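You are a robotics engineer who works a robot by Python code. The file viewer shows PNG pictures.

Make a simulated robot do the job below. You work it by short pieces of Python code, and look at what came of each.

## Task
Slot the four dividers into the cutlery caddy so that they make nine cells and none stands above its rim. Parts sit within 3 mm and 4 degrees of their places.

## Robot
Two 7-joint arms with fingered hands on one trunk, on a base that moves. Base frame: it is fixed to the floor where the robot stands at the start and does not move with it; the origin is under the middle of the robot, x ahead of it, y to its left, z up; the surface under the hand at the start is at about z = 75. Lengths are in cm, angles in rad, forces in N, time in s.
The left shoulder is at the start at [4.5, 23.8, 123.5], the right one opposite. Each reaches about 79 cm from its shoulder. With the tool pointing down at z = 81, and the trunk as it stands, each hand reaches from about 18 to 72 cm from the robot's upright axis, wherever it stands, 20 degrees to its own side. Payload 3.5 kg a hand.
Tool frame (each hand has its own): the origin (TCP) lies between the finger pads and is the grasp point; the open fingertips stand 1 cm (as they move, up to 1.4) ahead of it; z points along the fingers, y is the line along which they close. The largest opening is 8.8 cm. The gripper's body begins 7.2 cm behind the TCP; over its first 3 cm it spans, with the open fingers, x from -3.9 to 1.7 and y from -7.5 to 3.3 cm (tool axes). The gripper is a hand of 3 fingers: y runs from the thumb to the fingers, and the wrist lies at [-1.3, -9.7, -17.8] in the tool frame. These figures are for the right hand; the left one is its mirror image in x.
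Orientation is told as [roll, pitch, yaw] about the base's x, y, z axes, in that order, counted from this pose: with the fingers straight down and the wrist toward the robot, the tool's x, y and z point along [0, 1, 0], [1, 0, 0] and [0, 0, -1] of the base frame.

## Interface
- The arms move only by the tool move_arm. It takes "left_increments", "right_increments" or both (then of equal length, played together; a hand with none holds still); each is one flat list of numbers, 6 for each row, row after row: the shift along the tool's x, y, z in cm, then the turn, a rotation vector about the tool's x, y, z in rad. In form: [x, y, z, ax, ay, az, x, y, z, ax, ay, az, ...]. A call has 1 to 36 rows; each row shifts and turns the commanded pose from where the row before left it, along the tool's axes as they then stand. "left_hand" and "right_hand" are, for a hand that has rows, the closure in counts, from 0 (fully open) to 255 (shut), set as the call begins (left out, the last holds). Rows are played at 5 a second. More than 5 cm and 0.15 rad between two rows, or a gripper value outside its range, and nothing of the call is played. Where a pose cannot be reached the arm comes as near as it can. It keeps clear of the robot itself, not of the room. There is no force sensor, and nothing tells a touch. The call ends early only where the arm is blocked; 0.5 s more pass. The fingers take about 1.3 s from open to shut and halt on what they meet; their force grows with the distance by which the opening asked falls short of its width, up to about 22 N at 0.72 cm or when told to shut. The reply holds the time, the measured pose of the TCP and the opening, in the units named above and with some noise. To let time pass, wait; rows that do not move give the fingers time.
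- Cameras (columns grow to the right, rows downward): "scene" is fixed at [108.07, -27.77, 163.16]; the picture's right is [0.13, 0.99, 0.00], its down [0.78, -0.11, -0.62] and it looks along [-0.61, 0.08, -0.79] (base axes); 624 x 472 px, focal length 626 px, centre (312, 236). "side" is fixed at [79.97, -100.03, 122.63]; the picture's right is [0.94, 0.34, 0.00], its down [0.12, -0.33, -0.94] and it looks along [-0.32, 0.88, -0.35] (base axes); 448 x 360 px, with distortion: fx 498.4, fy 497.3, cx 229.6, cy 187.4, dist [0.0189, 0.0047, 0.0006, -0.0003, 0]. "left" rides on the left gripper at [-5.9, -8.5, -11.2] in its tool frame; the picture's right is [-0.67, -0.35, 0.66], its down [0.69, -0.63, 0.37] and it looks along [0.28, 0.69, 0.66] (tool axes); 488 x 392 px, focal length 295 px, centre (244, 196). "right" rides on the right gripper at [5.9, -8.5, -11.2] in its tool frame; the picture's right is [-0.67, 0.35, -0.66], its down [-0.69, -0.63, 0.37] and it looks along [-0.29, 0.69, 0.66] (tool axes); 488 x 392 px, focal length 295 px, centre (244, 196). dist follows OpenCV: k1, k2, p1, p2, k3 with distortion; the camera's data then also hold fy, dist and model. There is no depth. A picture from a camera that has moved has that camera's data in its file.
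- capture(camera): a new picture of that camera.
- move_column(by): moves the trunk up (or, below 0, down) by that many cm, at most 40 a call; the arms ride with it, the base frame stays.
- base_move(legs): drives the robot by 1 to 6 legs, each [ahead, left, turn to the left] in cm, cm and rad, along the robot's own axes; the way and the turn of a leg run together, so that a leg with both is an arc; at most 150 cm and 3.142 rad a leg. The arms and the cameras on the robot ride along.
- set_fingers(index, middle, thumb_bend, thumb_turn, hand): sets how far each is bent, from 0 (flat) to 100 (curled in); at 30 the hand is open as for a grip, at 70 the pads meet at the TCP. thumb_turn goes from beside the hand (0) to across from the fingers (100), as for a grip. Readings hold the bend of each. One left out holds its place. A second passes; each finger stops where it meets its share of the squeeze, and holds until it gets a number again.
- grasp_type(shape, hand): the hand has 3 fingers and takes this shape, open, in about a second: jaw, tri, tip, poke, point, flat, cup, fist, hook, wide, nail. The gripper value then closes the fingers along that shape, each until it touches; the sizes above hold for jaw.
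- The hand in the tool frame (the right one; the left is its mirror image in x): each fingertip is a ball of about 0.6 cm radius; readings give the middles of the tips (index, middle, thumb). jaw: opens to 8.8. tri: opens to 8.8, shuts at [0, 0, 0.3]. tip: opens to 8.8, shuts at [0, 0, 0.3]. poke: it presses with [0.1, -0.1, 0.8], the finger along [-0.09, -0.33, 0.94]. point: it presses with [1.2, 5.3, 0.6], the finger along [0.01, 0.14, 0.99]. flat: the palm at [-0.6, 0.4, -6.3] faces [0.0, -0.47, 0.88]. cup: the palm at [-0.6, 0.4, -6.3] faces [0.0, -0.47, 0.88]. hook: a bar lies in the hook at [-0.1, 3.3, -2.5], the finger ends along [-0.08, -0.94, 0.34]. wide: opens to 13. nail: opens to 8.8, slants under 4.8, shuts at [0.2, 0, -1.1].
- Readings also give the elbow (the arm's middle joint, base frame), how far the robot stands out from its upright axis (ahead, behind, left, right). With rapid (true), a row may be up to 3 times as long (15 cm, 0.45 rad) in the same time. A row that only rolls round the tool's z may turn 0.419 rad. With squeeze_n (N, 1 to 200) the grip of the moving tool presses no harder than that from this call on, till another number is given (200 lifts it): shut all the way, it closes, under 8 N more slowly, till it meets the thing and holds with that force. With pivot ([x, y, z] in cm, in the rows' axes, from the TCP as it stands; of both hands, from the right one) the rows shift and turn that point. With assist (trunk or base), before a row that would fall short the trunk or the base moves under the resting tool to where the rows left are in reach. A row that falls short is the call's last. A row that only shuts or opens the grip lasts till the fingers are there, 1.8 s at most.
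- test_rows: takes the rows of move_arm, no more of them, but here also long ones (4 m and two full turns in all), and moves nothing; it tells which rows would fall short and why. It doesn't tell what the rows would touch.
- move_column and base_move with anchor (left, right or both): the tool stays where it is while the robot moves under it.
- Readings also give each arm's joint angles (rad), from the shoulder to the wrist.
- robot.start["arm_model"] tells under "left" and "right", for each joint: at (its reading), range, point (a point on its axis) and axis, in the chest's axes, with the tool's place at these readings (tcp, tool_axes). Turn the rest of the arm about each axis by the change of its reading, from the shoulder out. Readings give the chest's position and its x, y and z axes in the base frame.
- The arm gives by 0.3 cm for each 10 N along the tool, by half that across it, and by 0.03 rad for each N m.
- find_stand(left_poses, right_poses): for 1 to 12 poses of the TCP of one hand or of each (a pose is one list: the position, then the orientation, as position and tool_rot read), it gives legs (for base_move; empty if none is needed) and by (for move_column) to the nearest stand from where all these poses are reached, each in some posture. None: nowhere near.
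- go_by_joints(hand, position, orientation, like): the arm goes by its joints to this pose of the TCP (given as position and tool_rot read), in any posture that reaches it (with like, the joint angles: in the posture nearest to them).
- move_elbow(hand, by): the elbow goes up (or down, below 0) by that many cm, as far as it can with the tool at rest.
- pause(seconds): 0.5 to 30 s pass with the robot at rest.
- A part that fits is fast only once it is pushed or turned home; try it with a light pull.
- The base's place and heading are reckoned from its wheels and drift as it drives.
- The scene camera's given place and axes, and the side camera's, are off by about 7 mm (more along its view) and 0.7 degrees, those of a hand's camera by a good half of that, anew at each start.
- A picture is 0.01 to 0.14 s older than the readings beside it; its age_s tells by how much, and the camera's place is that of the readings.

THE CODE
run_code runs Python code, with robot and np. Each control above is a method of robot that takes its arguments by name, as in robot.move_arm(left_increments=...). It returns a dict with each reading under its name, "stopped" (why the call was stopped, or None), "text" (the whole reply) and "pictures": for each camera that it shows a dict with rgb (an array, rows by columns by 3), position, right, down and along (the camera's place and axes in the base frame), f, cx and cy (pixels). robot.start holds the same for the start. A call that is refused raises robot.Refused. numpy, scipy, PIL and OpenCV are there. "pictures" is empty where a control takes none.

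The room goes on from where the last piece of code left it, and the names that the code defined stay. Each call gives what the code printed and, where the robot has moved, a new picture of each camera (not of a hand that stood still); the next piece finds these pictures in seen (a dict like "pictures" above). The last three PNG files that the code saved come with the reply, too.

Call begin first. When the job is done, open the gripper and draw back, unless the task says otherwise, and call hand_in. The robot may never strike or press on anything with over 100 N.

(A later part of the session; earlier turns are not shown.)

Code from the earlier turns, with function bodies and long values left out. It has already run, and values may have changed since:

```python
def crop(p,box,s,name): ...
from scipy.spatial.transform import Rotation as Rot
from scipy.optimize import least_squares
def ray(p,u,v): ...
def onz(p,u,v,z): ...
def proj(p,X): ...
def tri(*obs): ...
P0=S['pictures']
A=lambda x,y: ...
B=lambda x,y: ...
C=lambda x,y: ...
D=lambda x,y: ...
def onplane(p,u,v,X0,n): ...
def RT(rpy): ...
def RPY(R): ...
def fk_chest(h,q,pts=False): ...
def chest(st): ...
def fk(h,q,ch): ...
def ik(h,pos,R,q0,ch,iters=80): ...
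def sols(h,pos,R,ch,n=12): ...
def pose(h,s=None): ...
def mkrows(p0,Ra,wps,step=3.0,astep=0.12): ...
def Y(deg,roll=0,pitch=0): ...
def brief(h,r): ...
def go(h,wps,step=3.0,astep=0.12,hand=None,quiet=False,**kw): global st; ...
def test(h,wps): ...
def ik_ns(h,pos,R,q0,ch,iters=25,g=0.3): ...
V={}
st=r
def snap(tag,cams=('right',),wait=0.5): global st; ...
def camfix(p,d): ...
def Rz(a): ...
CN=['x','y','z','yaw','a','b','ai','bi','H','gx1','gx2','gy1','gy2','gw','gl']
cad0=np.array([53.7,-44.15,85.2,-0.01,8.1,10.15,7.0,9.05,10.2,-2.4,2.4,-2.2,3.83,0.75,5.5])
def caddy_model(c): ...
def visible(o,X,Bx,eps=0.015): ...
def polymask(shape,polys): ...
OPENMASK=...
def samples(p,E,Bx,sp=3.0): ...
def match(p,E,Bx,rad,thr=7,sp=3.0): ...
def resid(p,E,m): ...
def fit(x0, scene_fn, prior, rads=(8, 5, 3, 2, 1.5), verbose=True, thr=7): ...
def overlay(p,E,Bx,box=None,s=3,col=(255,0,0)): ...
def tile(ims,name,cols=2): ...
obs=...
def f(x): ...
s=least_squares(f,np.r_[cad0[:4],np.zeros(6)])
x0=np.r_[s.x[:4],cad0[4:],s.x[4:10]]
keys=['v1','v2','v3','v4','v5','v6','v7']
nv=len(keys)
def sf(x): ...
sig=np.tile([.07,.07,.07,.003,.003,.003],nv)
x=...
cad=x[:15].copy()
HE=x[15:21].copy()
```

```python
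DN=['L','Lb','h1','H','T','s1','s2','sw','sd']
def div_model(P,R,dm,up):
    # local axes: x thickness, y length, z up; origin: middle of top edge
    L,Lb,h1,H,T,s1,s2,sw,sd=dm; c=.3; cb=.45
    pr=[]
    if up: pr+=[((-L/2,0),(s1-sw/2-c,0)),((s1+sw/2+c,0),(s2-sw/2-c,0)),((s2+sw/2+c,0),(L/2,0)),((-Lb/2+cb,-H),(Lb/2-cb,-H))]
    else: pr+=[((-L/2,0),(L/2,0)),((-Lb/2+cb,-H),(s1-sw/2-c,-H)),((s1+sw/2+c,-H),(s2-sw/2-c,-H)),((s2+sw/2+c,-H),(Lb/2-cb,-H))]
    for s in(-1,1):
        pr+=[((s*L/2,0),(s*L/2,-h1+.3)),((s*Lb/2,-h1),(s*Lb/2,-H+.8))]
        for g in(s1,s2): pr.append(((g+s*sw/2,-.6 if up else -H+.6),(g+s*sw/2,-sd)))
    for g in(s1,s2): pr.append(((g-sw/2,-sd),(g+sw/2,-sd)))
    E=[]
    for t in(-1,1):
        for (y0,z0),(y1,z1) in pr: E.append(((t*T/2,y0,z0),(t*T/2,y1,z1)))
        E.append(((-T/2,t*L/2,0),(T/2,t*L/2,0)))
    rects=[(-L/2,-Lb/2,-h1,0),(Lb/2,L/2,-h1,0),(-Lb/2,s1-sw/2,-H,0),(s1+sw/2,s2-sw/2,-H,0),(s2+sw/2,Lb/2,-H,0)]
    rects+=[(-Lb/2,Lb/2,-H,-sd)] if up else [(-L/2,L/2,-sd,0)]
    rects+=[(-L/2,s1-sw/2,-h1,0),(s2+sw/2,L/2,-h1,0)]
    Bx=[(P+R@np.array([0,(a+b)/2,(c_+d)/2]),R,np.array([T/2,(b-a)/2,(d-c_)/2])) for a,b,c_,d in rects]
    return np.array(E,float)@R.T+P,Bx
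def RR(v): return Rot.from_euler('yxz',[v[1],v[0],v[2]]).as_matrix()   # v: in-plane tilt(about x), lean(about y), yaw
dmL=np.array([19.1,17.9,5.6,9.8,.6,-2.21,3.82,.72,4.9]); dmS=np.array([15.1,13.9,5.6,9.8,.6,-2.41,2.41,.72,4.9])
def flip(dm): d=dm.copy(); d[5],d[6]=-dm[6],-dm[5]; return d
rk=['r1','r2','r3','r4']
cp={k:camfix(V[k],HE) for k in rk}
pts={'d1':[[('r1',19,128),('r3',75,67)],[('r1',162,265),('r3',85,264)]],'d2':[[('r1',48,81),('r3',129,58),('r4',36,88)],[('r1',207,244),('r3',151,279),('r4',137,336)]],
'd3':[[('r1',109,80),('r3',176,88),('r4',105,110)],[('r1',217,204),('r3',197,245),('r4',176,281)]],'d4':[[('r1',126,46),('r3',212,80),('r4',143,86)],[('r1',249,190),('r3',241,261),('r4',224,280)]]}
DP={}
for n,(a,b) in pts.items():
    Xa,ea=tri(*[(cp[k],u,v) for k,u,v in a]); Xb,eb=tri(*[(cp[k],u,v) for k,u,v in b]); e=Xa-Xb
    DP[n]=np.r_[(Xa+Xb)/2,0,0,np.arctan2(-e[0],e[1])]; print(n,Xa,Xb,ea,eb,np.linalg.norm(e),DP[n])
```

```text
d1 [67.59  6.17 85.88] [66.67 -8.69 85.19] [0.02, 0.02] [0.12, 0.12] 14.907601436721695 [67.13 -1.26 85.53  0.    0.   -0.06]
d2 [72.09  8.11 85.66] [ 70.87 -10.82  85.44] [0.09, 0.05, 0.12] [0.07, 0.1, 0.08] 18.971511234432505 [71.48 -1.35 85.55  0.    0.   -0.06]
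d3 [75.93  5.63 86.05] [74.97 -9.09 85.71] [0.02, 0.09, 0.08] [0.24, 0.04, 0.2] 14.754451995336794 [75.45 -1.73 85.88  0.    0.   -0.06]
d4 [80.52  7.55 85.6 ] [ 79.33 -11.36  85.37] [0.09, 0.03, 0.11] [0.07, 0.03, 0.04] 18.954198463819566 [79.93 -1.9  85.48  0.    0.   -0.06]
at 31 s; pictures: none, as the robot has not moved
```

```python
sc=dict(P0['scene']); sd=dict(P0['side']); sc['cam']='scene'; sd['cam']='side'
names=['d1','d2','d3','d4']
def rack_model(DPv,dL,dS,which=range(4)):
    Es=[];Bs=[]
    for i in which:
        v=DPv[6*i:6*i+6]; dm=[dS,flip(dL),dS,dL][i]
        E,B_=div_model(v[:3],RR(v[3:]),dm,i%2==1); Es.append(E); Bs+=B_
    c=(DPv[0:3]+DPv[6:9]+DPv[12:15]+DPv[18:21])/4
    Bs.append((np.array([c[0],c[1],c[2]-8.6]),Rz(DPv[23]),np.array([8.3,6,1.3])))
    return np.concatenate(Es),Bs
# fixed cameras: start from hand-picked points
E,Bx=caddy_model(cad)
cpt=lambda s,t:cad[:3]+Rz(cad[3])@np.array([s*cad[4],t*cad[5],0])
end=lambda n,s:DP[n][:3]+Rz(DP[n][5])@np.array([0,s*(9.5 if n in('d2','d4') else 7.5),0])
Xs=np.array([cpt(-1,-1),cpt(-1,1),cpt(1,1),cpt(1,-1)]+[end(n,s) for n in names for s in(-1,1)])
usc=[A(102,143),A(756,84),A(774,527),A(49,603),B(211,120),B(738,94),B(162,260),B(847,223),B(258,400),B(819,369),B(211,556),B(937,515)]
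usd=[D(78,402),D(437,70),D(910,157),D(666,540),C(218,265),C(331,101),C(351,315),C(477,100),C(522,316),C(605,143),C(674,372),C(753,143)]
FX={}
for nm,p,us in[('scene',sc,usc),('side',sd,usd)]:
    uv=np.array([u[1:] for u in us])
    s=least_squares(lambda d:np.r_[(proj(camfix(p,d),Xs)-uv).ravel(),d[:3]/.8,d[3:]/.012],np.zeros(6)); FX[nm]=s.x; print(nm,s.x.round(4).tolist(),np.abs(s.fun[:24]).max())
x0=np.r_[np.concatenate([DP[n] for n in names]),dmL,dmS,FX['scene'],FX['side'],np.zeros(24)]
for i in range(4): x0[6*i+2]=85.55
Ec,Bc=caddy_model(cad)
def sf(x):
    E,Bx=rack_model(x[:24],x[24:33],x[33:42]); E2=np.concatenate([E,Ec]); B2=Bx+Bc
    return [(camfix(cp[k],x[54+6*i:60+6*i]),E,Bx) for i,k in enumerate(rk)]+[(camfix(sc,x[42:48]),E2,B2),(camfix(sd,x[48:54]),E2,B2)]
sig4=np.tile([.07,.07,.07,.003,.003,.003],4); fs_=np.tile([.8,.8,1.2,.012,.012,.012],2)
pri=lambda x:np.r_[(x[24:42]-x0[24:42])/.3,x[42:54]/fs_*.5,x[54:]/sig4*.5,x[3:24:6]/.01,x[4:24:6]/.05]
x=fit(x0,sf,pri,rads=(3,2.5,2,1.5,1.5))
print(x[:24].reshape(4,6).round(3).tolist()); print(dict(zip(DN,x[24:33].round(2).tolist())),dict(zip(DN,x[33:42].round(2).tolist())),x[42:54].round(4).tolist(),x[54:].round(3).tolist())
vs=sf(x)
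tile([overlay(*vs[0],(0,30,270,300),2.6),overlay(*vs[2],(30,40,270,300),2.6),overlay(*vs[4],(385,315,565,472),4),overlay(*vs[5],(300,170,410,275),6)],'a.png')
```

```text
scene [0.2646, -0.0502, -0.4607, 0.0029, -0.0049, -0.0099] 2.0596651032408317
side [0.9939, -0.197, 0.1852, 0.0001, 0.0001, -0.0063] 1.4486703970360395
r1/right:653,0.08 r2/right:640,0.07 r3/right:663,0.08 r4/right:673,0.06 /scene:751,0.10 /side:553,0.16
[[67.39, -1.056, 85.6, 0.002, 0.002, -0.065], [71.612, -1.323, 85.613, 0.0, 0.001, -0.065], [75.839, -1.614, 85.633, 0.002, -0.002, -0.065], [80.052, -1.889, 85.635, 0.001, -0.0, -0.065]]
{'L': 19.07, 'Lb': 17.85, 'h1': 5.6, 'H': 9.75, 'T': 0.58, 's1': -2.21, 's2': 3.83, 'sw': 0.79, 'sd': 4.98} {'L': 15.06, 'Lb': 13.83, 'h1': 5.6, 'H': 9.82, 'T': 0.59, 's1': -2.41, 's2': 2.43, 'sw': 0.79, 'sd': 4.8} [-0.2718, 0.1373, -0.8395, 0.0046, 0.0016, -0.009, 0.8151, -0.3333, 0.0335, -0.0013, 0.0036, -0.0078] [-0.036, -0.109, 0.064, 0.002, 0.001, 0.001, -0.015, -0.121, 0.114, 0.002, -0.0, -0.001, 0.082, 0.003, 0.056, 0.001, 0.004, 0.002, 0.018, 0.011, -0.005, 0.0, 0.003, -0.001]
at 31 s; pictures: a.png
```

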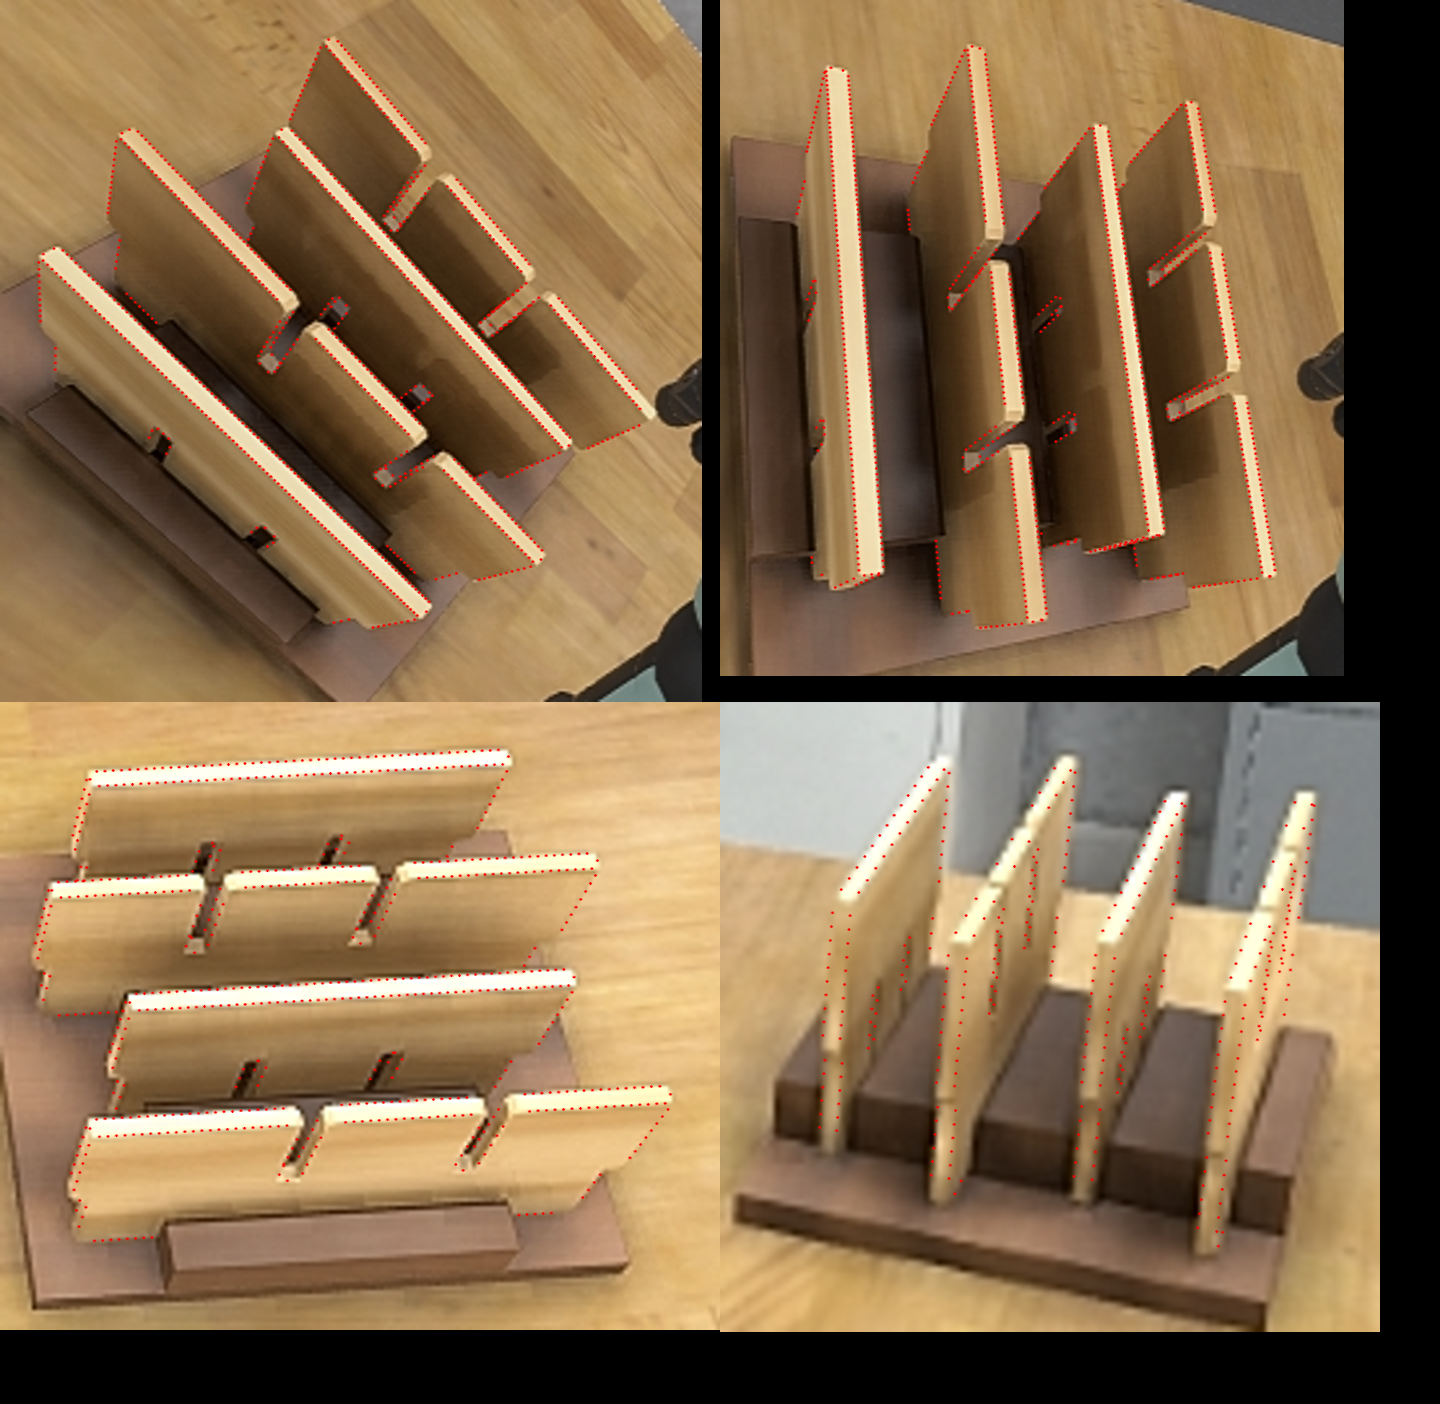

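```python
DPv=x[:24].reshape(4,6).copy(); dmL=x[24:33].copy(); dmS=x[33:42].copy(); FX['scene']=x[42:48].copy(); FX['side']=x[48:54].copy()
def go(h,wps,step=3.0,astep=0.12,hand=None,quiet=False,**kw):
    global st
    p0,Ra=pose(h); rows=mkrows(p0,Ra,wps,step,astep)
    for i in range(0,len(rows),36):
        a={h+'_increments':[float(x) for x in rows[i:i+36].ravel()]}
        if hand is not None: a[h+'_hand']=int(hand)
        st=robot.move_arm(**a,**kw)
        if st['stopped'] or 'short' in st['text']: break
    p,R=pose(h); ep=np.linalg.norm(p-np.array(wps[-1][0])); er=np.degrees(np.linalg.norm(Rot.from_matrix(R.T@wps[-1][1]).as_rotvec()))
    if not quiet: brief(h,st)
    if st['stopped'] or ep>1.0 or er>2.5:
        print(st['text']); raise RuntimeError(f'fell short {ep:.2f} cm {er:.1f} deg')
    return st
go('right',[([68,-16,104],Y(20,0,5))])
st=robot.go_by_joints(hand='right',position=[70,-16,104],orientation=[0,0,0],like=[1.3,1.2,-0.9,2.1,1.7,-1.9,2.0]); print(st['text'])
```

```text
t=32.5 right pos [68.05, -15.85, 103.84] rot deg [ 0.46  5.1  19.82] gap 8.79 q [-0.766, 2.189, 1.058, 2.011, 1.909, -1.129, 1.129] elbow [43.2, -42.15, 126.95] stopped None
time_s: 35.6
left_position: [63.93, 21.7, 100.31]
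left_tool_rot: [0.004, 0.026, 0.266]
left_finger_gap: 8.77
left_shape: jaw
left_bend: [30.0, 30.0, 30.0, 97.0]
left_fingertips: [[-0.46, 4.87, 0.24], [0.88, 4.98, 0.29], [0.0, -4.99, 0.06]]
left_joint angles: [1.031, -0.257, 0.086, 1.897, 0.904, -2.873, 1.358]
left_elbow: [39.21, 19.01, 94.21]
right_position: [69.87, -15.99, 103.88]
right_tool_rot: [0.0, 0.004, 0.002]
right_finger_gap: 8.79
right_shape: jaw
right_bend: [30.0, 30.0, 30.0, 97.0]
right_fingertips: [[0.57, 4.95, 0.19], [-0.92, 5.07, 0.33], [-0.02, -4.99, 0.09]]
right_joint angles: [1.246, 1.517, -0.75, 2.169, 1.775, -1.819, 1.805]
right_elbow: [48.75, -43.22, 117.37]
trunk travel left (down, up): [-20.5, 25.0]
robot x, y, heading: [15.37, -0.56, 0.267]
stands out: [59.5, 24.5, 31.6, 57.2]
chest position: [17.26, 0.3, 112.71]
chest axes: [[0.9508, 0.2604, -0.1682], [-0.2639, 0.9646, 0.0014], [0.1626, 0.043, 0.9858]]
at 36 s; pictures: scene, right, side
```

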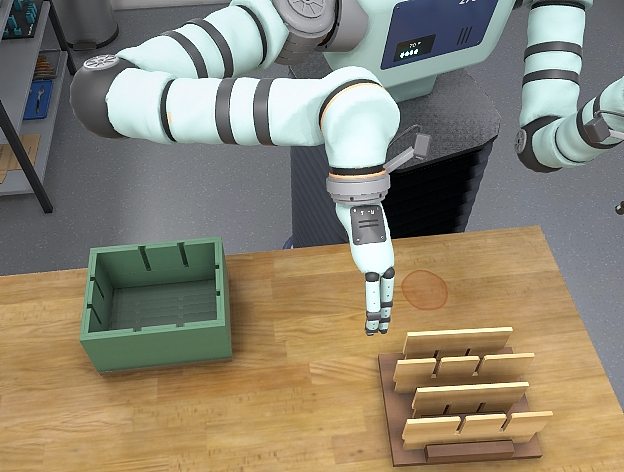

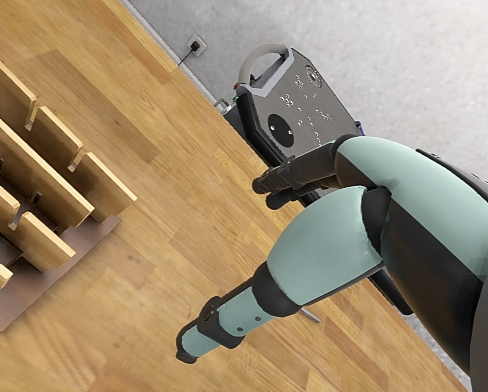

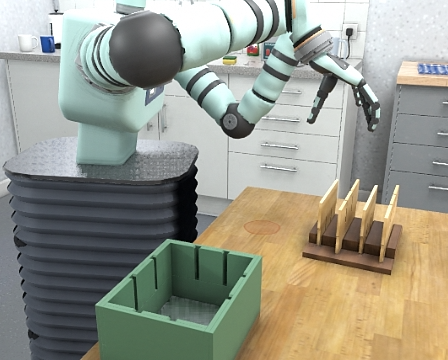

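```python
g4=DPv[3]; Rg=RT([0,0,g4[5]]); G=g4[:3]+Rz(g4[5])@np.array([0,.1,0])
test('right',[(G+[0,0,8],Rg),(G+[0,0,-2],Rg)])
go('right',[(G+[0,0,6],Rg)],hand=195)
o=snap('h4',('right','side','scene'))
print(st['right_finger_gap'],st['right_fingertips'],st['right_bend'])
crop(o['side'],(320,90,440,280),5,'a.png')
```

```text
every row is in reach
right fingertips at the last pose, as now bent (base frame): [[85.2, -1.6, 83.6], [85.2, -3.1, 83.5], [75.3, -1.5, 83.7]]
t=37.8 right pos [79.96, -2.0, 91.84] rot deg [ 0.11 -0.06 -3.61] gap 1.96 q [1.3, 0.864, -0.984, 1.611, 1.314, -1.789, 1.85] elbow [57.37, -28.42, 107.56] stopped None
1.96 [[0.45, 1.61, 0.31], [-0.92, 1.6, 0.25], [0.04, -1.74, 0.31]] [61.0, 61.0, 61.0, 100.0]
at 38 s; pictures: scene, right, side, a.png
```

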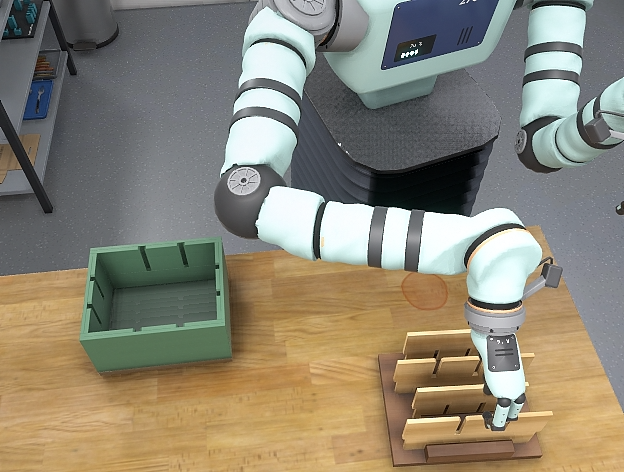

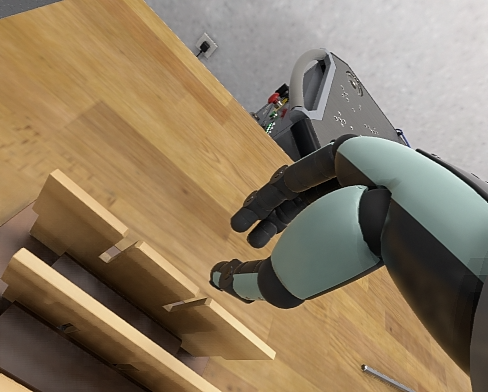

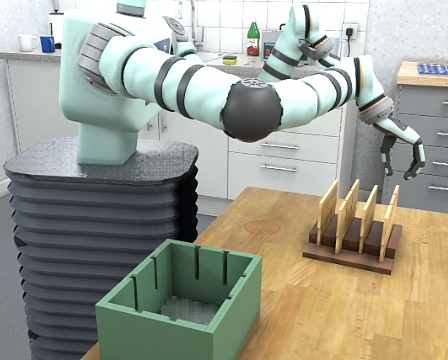

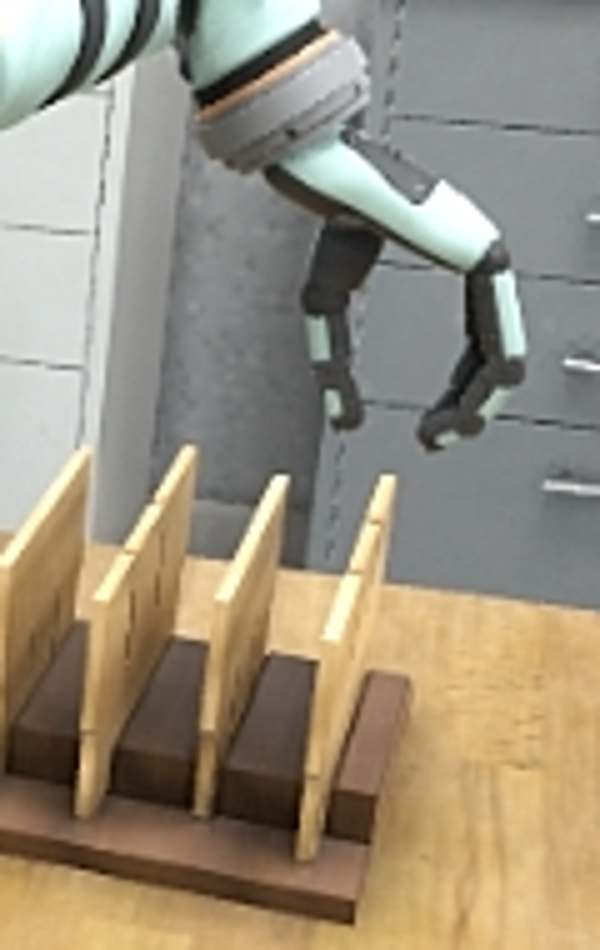

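```python
GRIPMASK=polymask((392,488),[[(212,235),(228,205),(278,160),(335,128),(430,143),(488,163),(488,392),(448,392),(385,278),(312,308),(285,316),(240,308),(204,286),(204,258)]])
def toolframe(p):
    return np.array(p['rd']['right_position']),RT(p['rd']['right_tool_rot'])
def rack_now(p,which,show=None):
    q=camfix(p,HE); q['mask']=GRIPMASK
    def mv(x):
        o=DPv.copy(); c0=DPv[which[-1],:3]; Rm=Rot.from_rotvec(x[3:6]).as_matrix()
        for i in range(4):
            o[i,:3]=c0+Rm@(DPv[i,:3]-c0)+x[:3]; o[i,3:]+=x[3:6]
        return o
    sf=lambda x:[(q,*rack_model(mv(x).ravel(),dmL,dmS,which))]
    x=fit(np.zeros(6),sf,lambda x:np.r_[x[:3]/.3,x[3:]/.004],rads=(6,4,2,1.5))
    if show: tile([overlay(*sf(x)[0],(0,100,330,392),3)],show,1)
    print('shift',x[:3],np.degrees(x[3:])); return mv(x)
o4=rack_now(o['right'],[0,1,2,3],'a.png'); print(o4[3])
G=o4[3,:3]+Rz(o4[3,5])@np.array([0,.1,0]); Rg=RT([0,0,o4[3,5]])
go('right',[(G+[0,0,2],Rg)],step=2)
o=snap('h4b',('right','side','scene'))
o4=rack_now(o['right'],[0,1,2,3],'a.png'); print(o4[3])
crop(o['side'],(340,120,430,270),6,'b.png')
```

```text
h4/right:444,0.11
shift [-0.29 -0.07  0.11] [0.02 0.06 0.05]
[79.76 -1.96 85.75  0.    0.   -0.06]
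t=39.3 right pos [80.23, -1.77, 87.73] rot deg [ 0.06  0.   -3.72] gap 1.96 q [1.239, 0.827, -1.009, 1.576, 1.21, -1.705, 1.833] elbow [56.93, -28.25, 105.45] stopped None
h4b/right:479,0.15
shift [-0.26 -0.16  0.11] [ 0.07  0.08 -0.13]
[79.79 -2.05 85.74  0.    0.   -0.07]
at 40 s; pictures: scene, right, side, a.png, b.png
```

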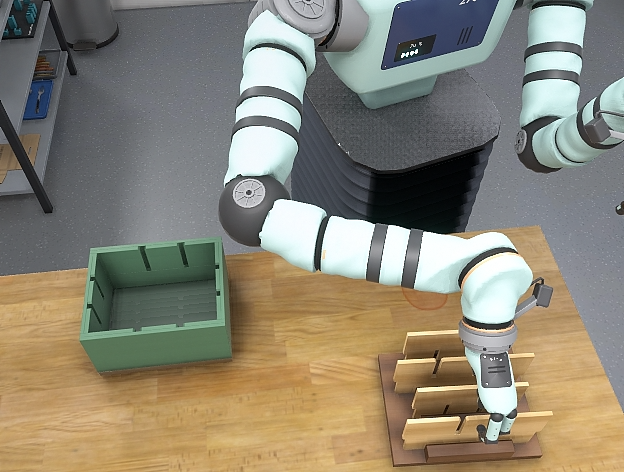

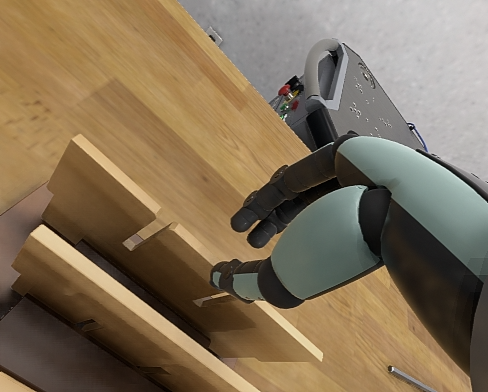

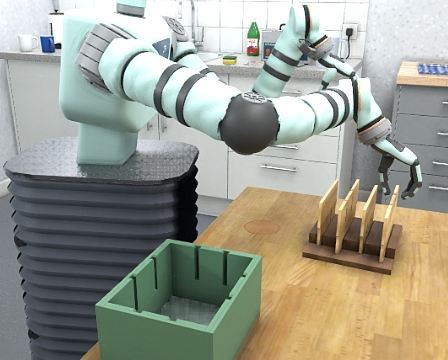

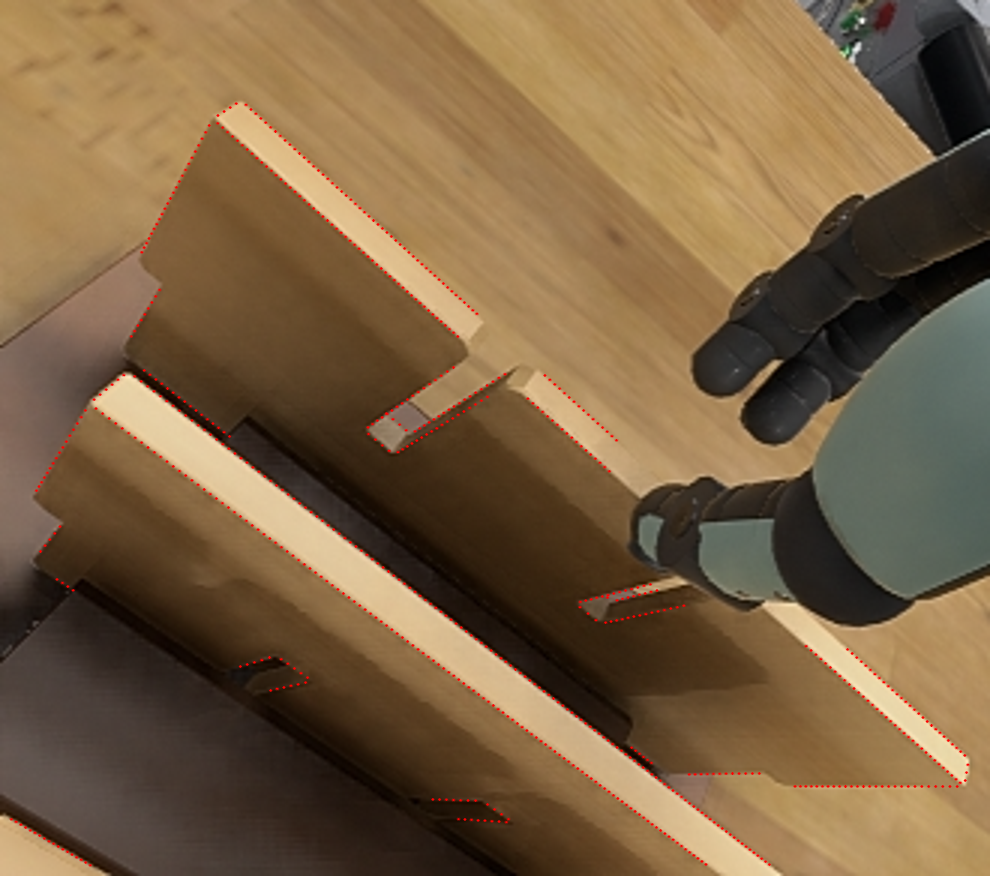

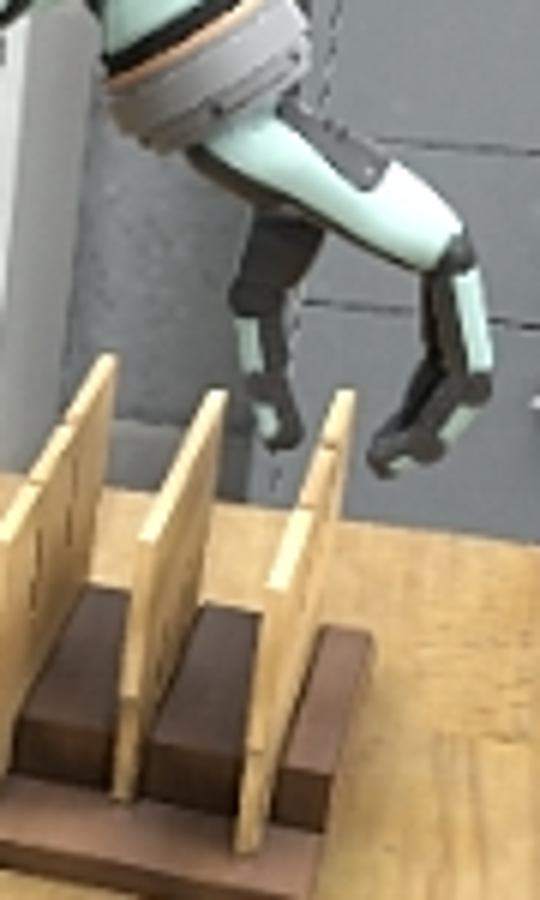

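```python
def step(dp,dr=(0,0,0),n=1,h='right',quiet=False,**kw):
    # shift dp (base axes, cm) and turn dr (base axes, rad) in n rows
    global st
    p0,Ra=pose(h); row=np.r_[Ra.T@np.array(dp,float),Ra.T@np.array(dr,float)]/n
    st=robot.move_arm(**{h+'_increments':[float(v) for v in np.tile(row,n)]},**kw)
    p1,Rb=pose(h)
    if not quiet: print('cmd',np.array(dp,float),np.degrees(dr),'got',p1-p0,np.degrees(Rot.from_matrix(Rb@Ra.T).as_rotvec()),'now',p1,'t',st['time_s'],st['stopped'])
    if st['stopped']: print(st['text'])
    return st
print(pose('right')[0])
for d in [(0,0,0),(-.2,0,0),(-.2,0,0),(0,-.1,0),(0,-.1,0),(0,0,.5),(0,0,-.5)]: step(d)
st=robot.pause(seconds=1); brief('right',st)
```

```text
[80.22 -1.77 87.75]
cmd [0. 0. 0.] [0. 0. 0.] got [0.   0.   0.01] [0. 0. 0.] now [80.22 -1.77 87.76] t 40.1 None
cmd [-0.2  0.   0. ] [0. 0. 0.] got [-0.41 -0.01 -0.02] [ 0.06 -0.    0.  ] now [79.81 -1.78 87.74] t 40.7 None
cmd [-0.2  0.   0. ] [0. 0. 0.] got [-0.21  0.13 -0.04] [0. 0. 0.] now [79.6  -1.65 87.7 ] t 41.2 None
cmd [ 0.  -0.1  0. ] [0. 0. 0.] got [-0.03 -0.05 -0.04] [0. 0. 0.] now [79.57 -1.7  87.66] t 41.8 None
cmd [ 0.  -0.1  0. ] [0. 0. 0.] got [ 0.13 -0.12  0.06] [-0.06  0.   -0.  ] now [79.7  -1.82 87.72] t 42.2 None
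cmd [0.  0.  0.5] [0. 0. 0.] got [ 0.02 -0.02  0.5 ] [-0.11  0.01 -0.  ] now [79.72 -1.84 88.22] t 42.8 None
cmd [ 0.   0.  -0.5] [0. 0. 0.] got [-0.25 -0.06 -0.5 ] [0.18 0.16 0.  ] now [79.47 -1.9  87.72] t 43.3 None
t=44.3 right pos [79.47, -1.92, 87.72] rot deg [ 0.11 -0.11 -3.61] gap 1.96 q [1.23, 0.838, -1.007, 1.602, 1.211, -1.717, 1.848] elbow [57.21, -28.75, 105.59] stopped None
at 44 s; pictures: scene, right, side
```

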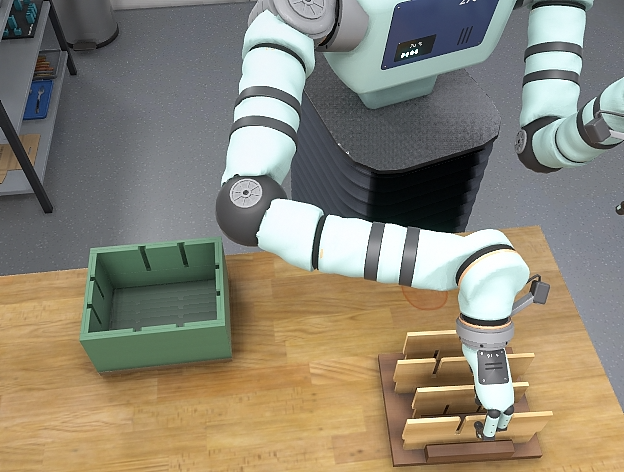

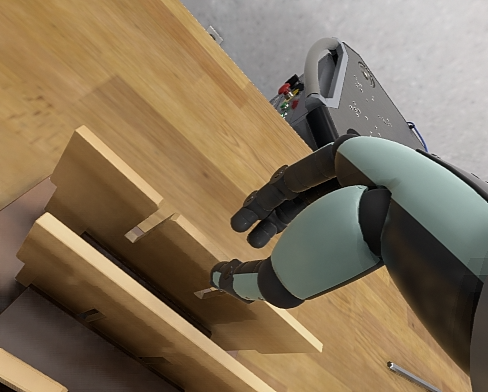

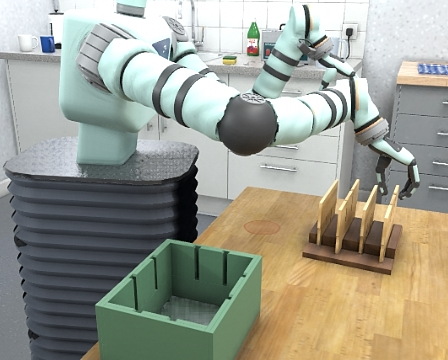

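```python
def perr(p,R,h='right'):
    p0,Ra=pose(h); return np.array(p)-p0,Rot.from_matrix(R@Ra.T).as_rotvec()
def servo(p,R,tol=.08,rtol=.25,n=6,gain=.7,h='right',quiet=True):
    for k in range(n):
        e,r=perr(p,R,h)
        if np.abs(e).max()<tol and np.degrees(np.abs(r).max())<rtol: break
        step(e*gain,r*gain,h=h,quiet=quiet)
    e,r=perr(p,R,h); print('servo',k,'left',e,np.degrees(r))
G=o4[3,:3]+Rz(o4[3,5])@np.array([0.05,.1,0]); Rg=RT([0,0,o4[3,5]])
servo(G+[0,0,2],Rg,tol=.12)
e,r=perr(G+[0,0,-1.6],Rg); step([0,0,e[2]],n=4)
servo(G+[0,0,-1.6],Rg,tol=.1,quiet=False)
o=snap('p4',('right','side','scene'))
o4=rack_now(o['right'],[0,1,2,3],'a.png'); print(o4[3],pose('right')[0])
crop(o['side'],(340,120,430,270),6,'b.png')
```

```text
servo 5 left [ 0.01  0.21 -0.18] [-0.27  0.19 -0.26]
cmd [ 0.    0.   -3.78] [0. 0. 0.] got [ 0.04  0.2  -3.85] [ 0.    0.06 -0.  ] now [79.88 -1.96 84.07] t 48.6 None
cmd [-0.02  0.01  0.05] [-0.19  0.09 -0.18] got [-0.02  0.03 -0.04] [-0.34  0.14 -0.46] now [79.86 -1.93 84.03] t 49.0 None
cmd [-0.01 -0.01  0.08] [ 0.04 -0.    0.14] got [ 0.05 -0.12  0.18] [-0.01 -0.11 -0.  ] now [79.91 -2.05 84.21] t 49.5 None
servo 2 left [-0.06  0.1  -0.07] [0.07 0.11 0.2 ]
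p4/right:535,0.15
shift [-0.21  0.01  0.21] [ 0.04 -0.11 -0.11]
[79.85 -1.88 85.84  0.   -0.   -0.07] [79.91 -2.05 84.22]
at 50 s; pictures: scene, right, side, a.png, b.png
```

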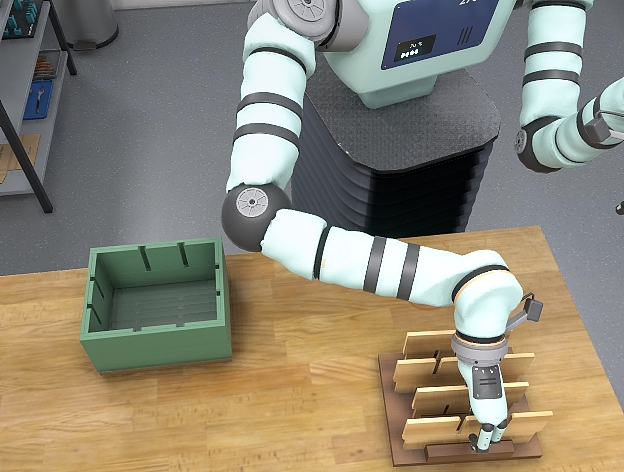

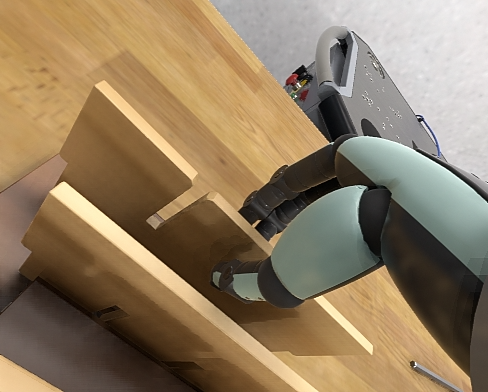

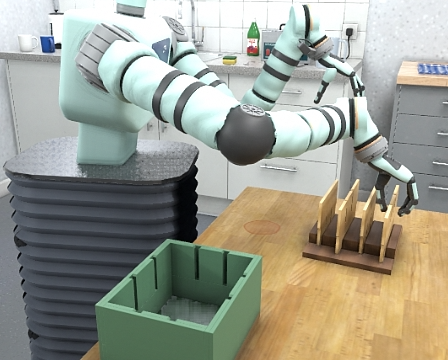

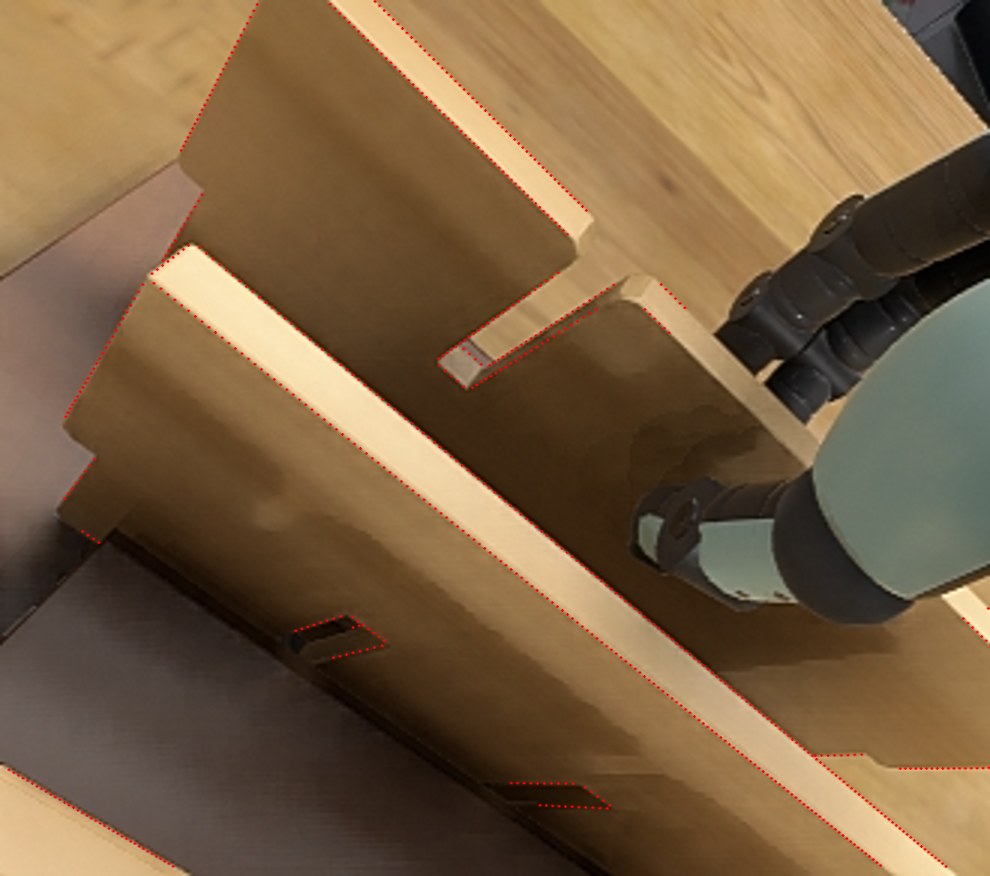

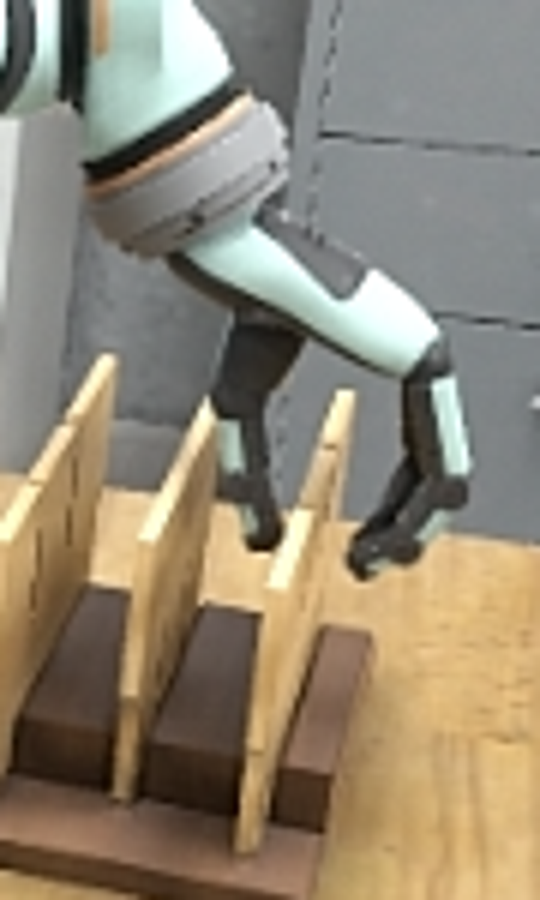

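```python
st=robot.move_arm(right_increments=[0]*6*4,right_hand=255,squeeze_n=15); brief('right',st); print(st['right_fingertips'],st['right_bend'])
def fit_div(p,dm,up,v0,extraB=[],rads=(6,4,2,1.5),show=None,sig=(1,1,1,.1,.1,.1)):
    q=camfix(p,HE); q['mask']=GRIPMASK
    def sf(x):
        E,Bx=div_model(x[:3],RR(x[3:]),dm,up); return [(q,E,Bx+extraB)]
    x=fit(v0,sf,lambda x:(x-v0)/np.array(sig),rads=rads)
    if show: tile([overlay(*sf(x)[0],(0,40,420,392),2.6)],show,1)
    return x
def inhand(p,v):
    T,Rt=toolframe(p); return Rt.T@(v[:3]-T),Rt.T@RR(v[3:])
o=snap('g4',('right','side','scene'))
_,B3=div_model(o4[2,:3],RR(o4[2,3:]),dmS,False)
v=fit_div(o['right'],dmL,True,o4[3],B3,show='a.png'); print(v[:3],np.degrees(v[3:]),inhand(o['right'],v))
crop(o['side'],(340,120,430,270),6,'b.png')
```

```text
t=51.7 right pos [79.91, -2.06, 84.22] rot deg [-0.06 -0.11 -4.07] gap 0.0 q [1.182, 0.798, -1.028, 1.546, 1.122, -1.646, 1.831] elbow [56.88, -28.11, 103.52] stopped None
[[0.14, 0.55, 0.33], [-1.01, 0.66, 0.24], [-0.07, -0.64, 0.31]] [67.0, 69.0, 70.0, 100.0]
g4/right:164,0.12
[80.21 -2.04 85.27] [ 0.24  2.51 -4.04] (array([ 0.04,  0.3 , -1.04]), array([[ 0.  ,  1.  , -0.01],
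       [ 1.  , -0.  ,  0.05],
       [ 0.05, -0.01, -1.  ]]))
at 52 s; pictures: scene, right, side, a.png, b.png
```

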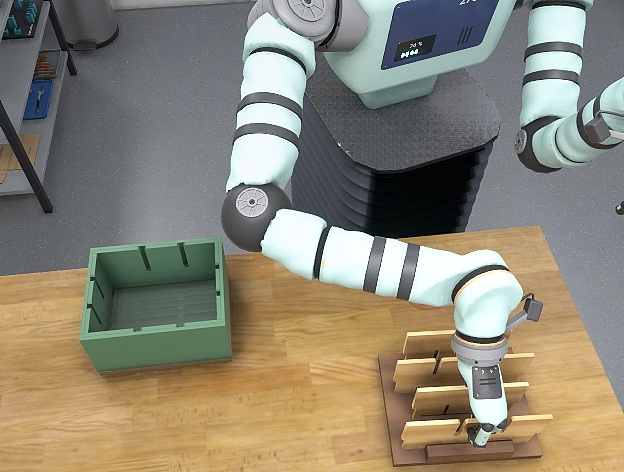

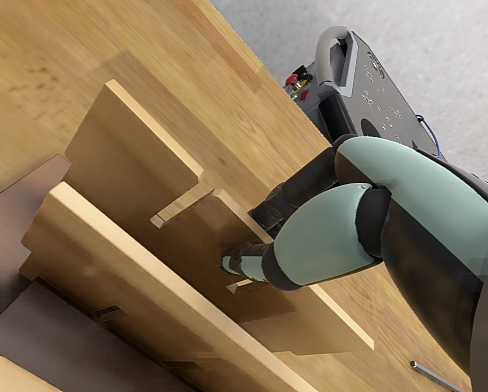

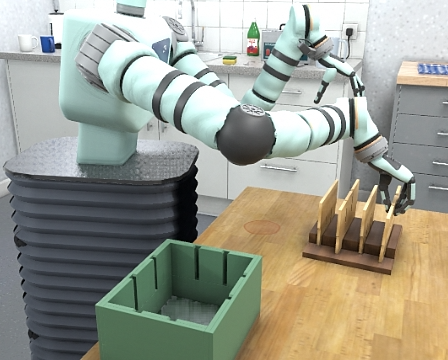

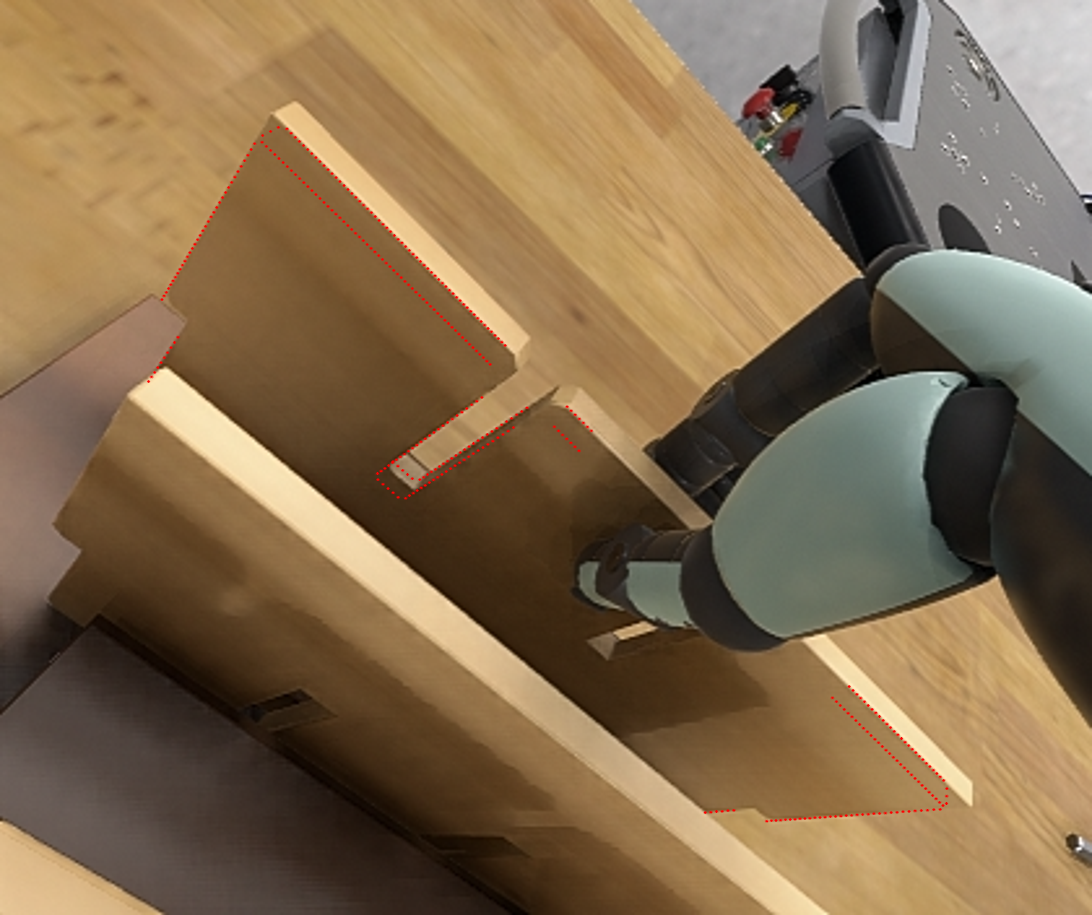

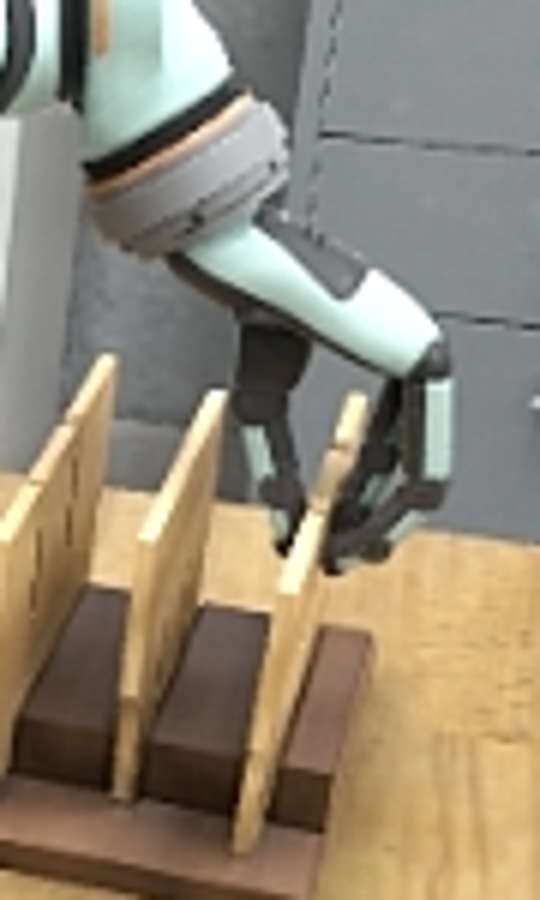

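```python
def score(p,E,Bx):
    ids,ts,uv,d=samples(p,E,Bx); m=match(p,E,Bx,1.5); r=resid(p,E,m)
    return np.exp(-.5*(r/.4)**2).sum(),len(ids)
def fit_div(p,dm,up,v0,extraB=[],rads=(4,3,2,1.5),show=None,sig=(1,1,1,.1,.1,.1),starts=None):
    q=camfix(p,HE); q['mask']=GRIPMASK
    def sf(x):
        E,Bx=div_model(x[:3],RR(x[3:]),dm,up); return [(q,E,Bx+extraB)]
    best=None
    for d in (starts if starts is not None else [np.zeros(6)]):
        x=fit(v0+np.array(d),sf,lambda x:(x-v0)/np.array(sig),rads=rads,verbose=False); s,n=score(*sf(x)[0])
        if best is None or s>best[0]: best=(s,n,x)
    s,n,x=best; print('score',round(s),'of',n)
    if show: tile([overlay(*sf(x)[0],(0,40,420,392),2.6)],show,1)
    return x
v=fit_div(o['right'],dmL,True,o4[3]+[.35,0,0,0,.04,0],B3); print(v[:3],np.degrees(v[3:]),inhand(o['right'],v)[0])
step([0,0,1.5],n=3)
o=snap('g4b',('right','side','scene'))
v=fit_div(o['right'],dmL,True,v+[0,0,1.5,0,0,0],B3,show='a.png',starts=[np.zeros(6),[.2,0,0,0,0,0],[-.2,0,0,0,0,0],[0,0,-1.5,0,0,0]]); print(v[:3],np.degrees(v[3:]),inhand(o['right'],v)[0],st['right_fingertips'])
crop(o['side'],(340,120,430,270),6,'b.png')
```

```text
score 227 of 253
[80.23 -2.04 85.85] [ 0.24  2.5  -4.04] [ 0.04  0.32 -1.63]
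cmd [0.  0.  1.5] [0. 0. 0.] got [-0.07  0.02  1.52] [0. 0. 0.] now [79.84 -2.04 85.74] t 53.3 None
score 222 of 246
[80.03 -1.97 86.36] [-0.23  1.3  -3.02] [ 0.1   0.19 -0.63] [[0.64, 0.54, 0.42], [-1.01, 0.66, 0.24], [-0.01, -0.7, 0.32]]
at 54 s; pictures: scene, right, side, a.png, b.png
```

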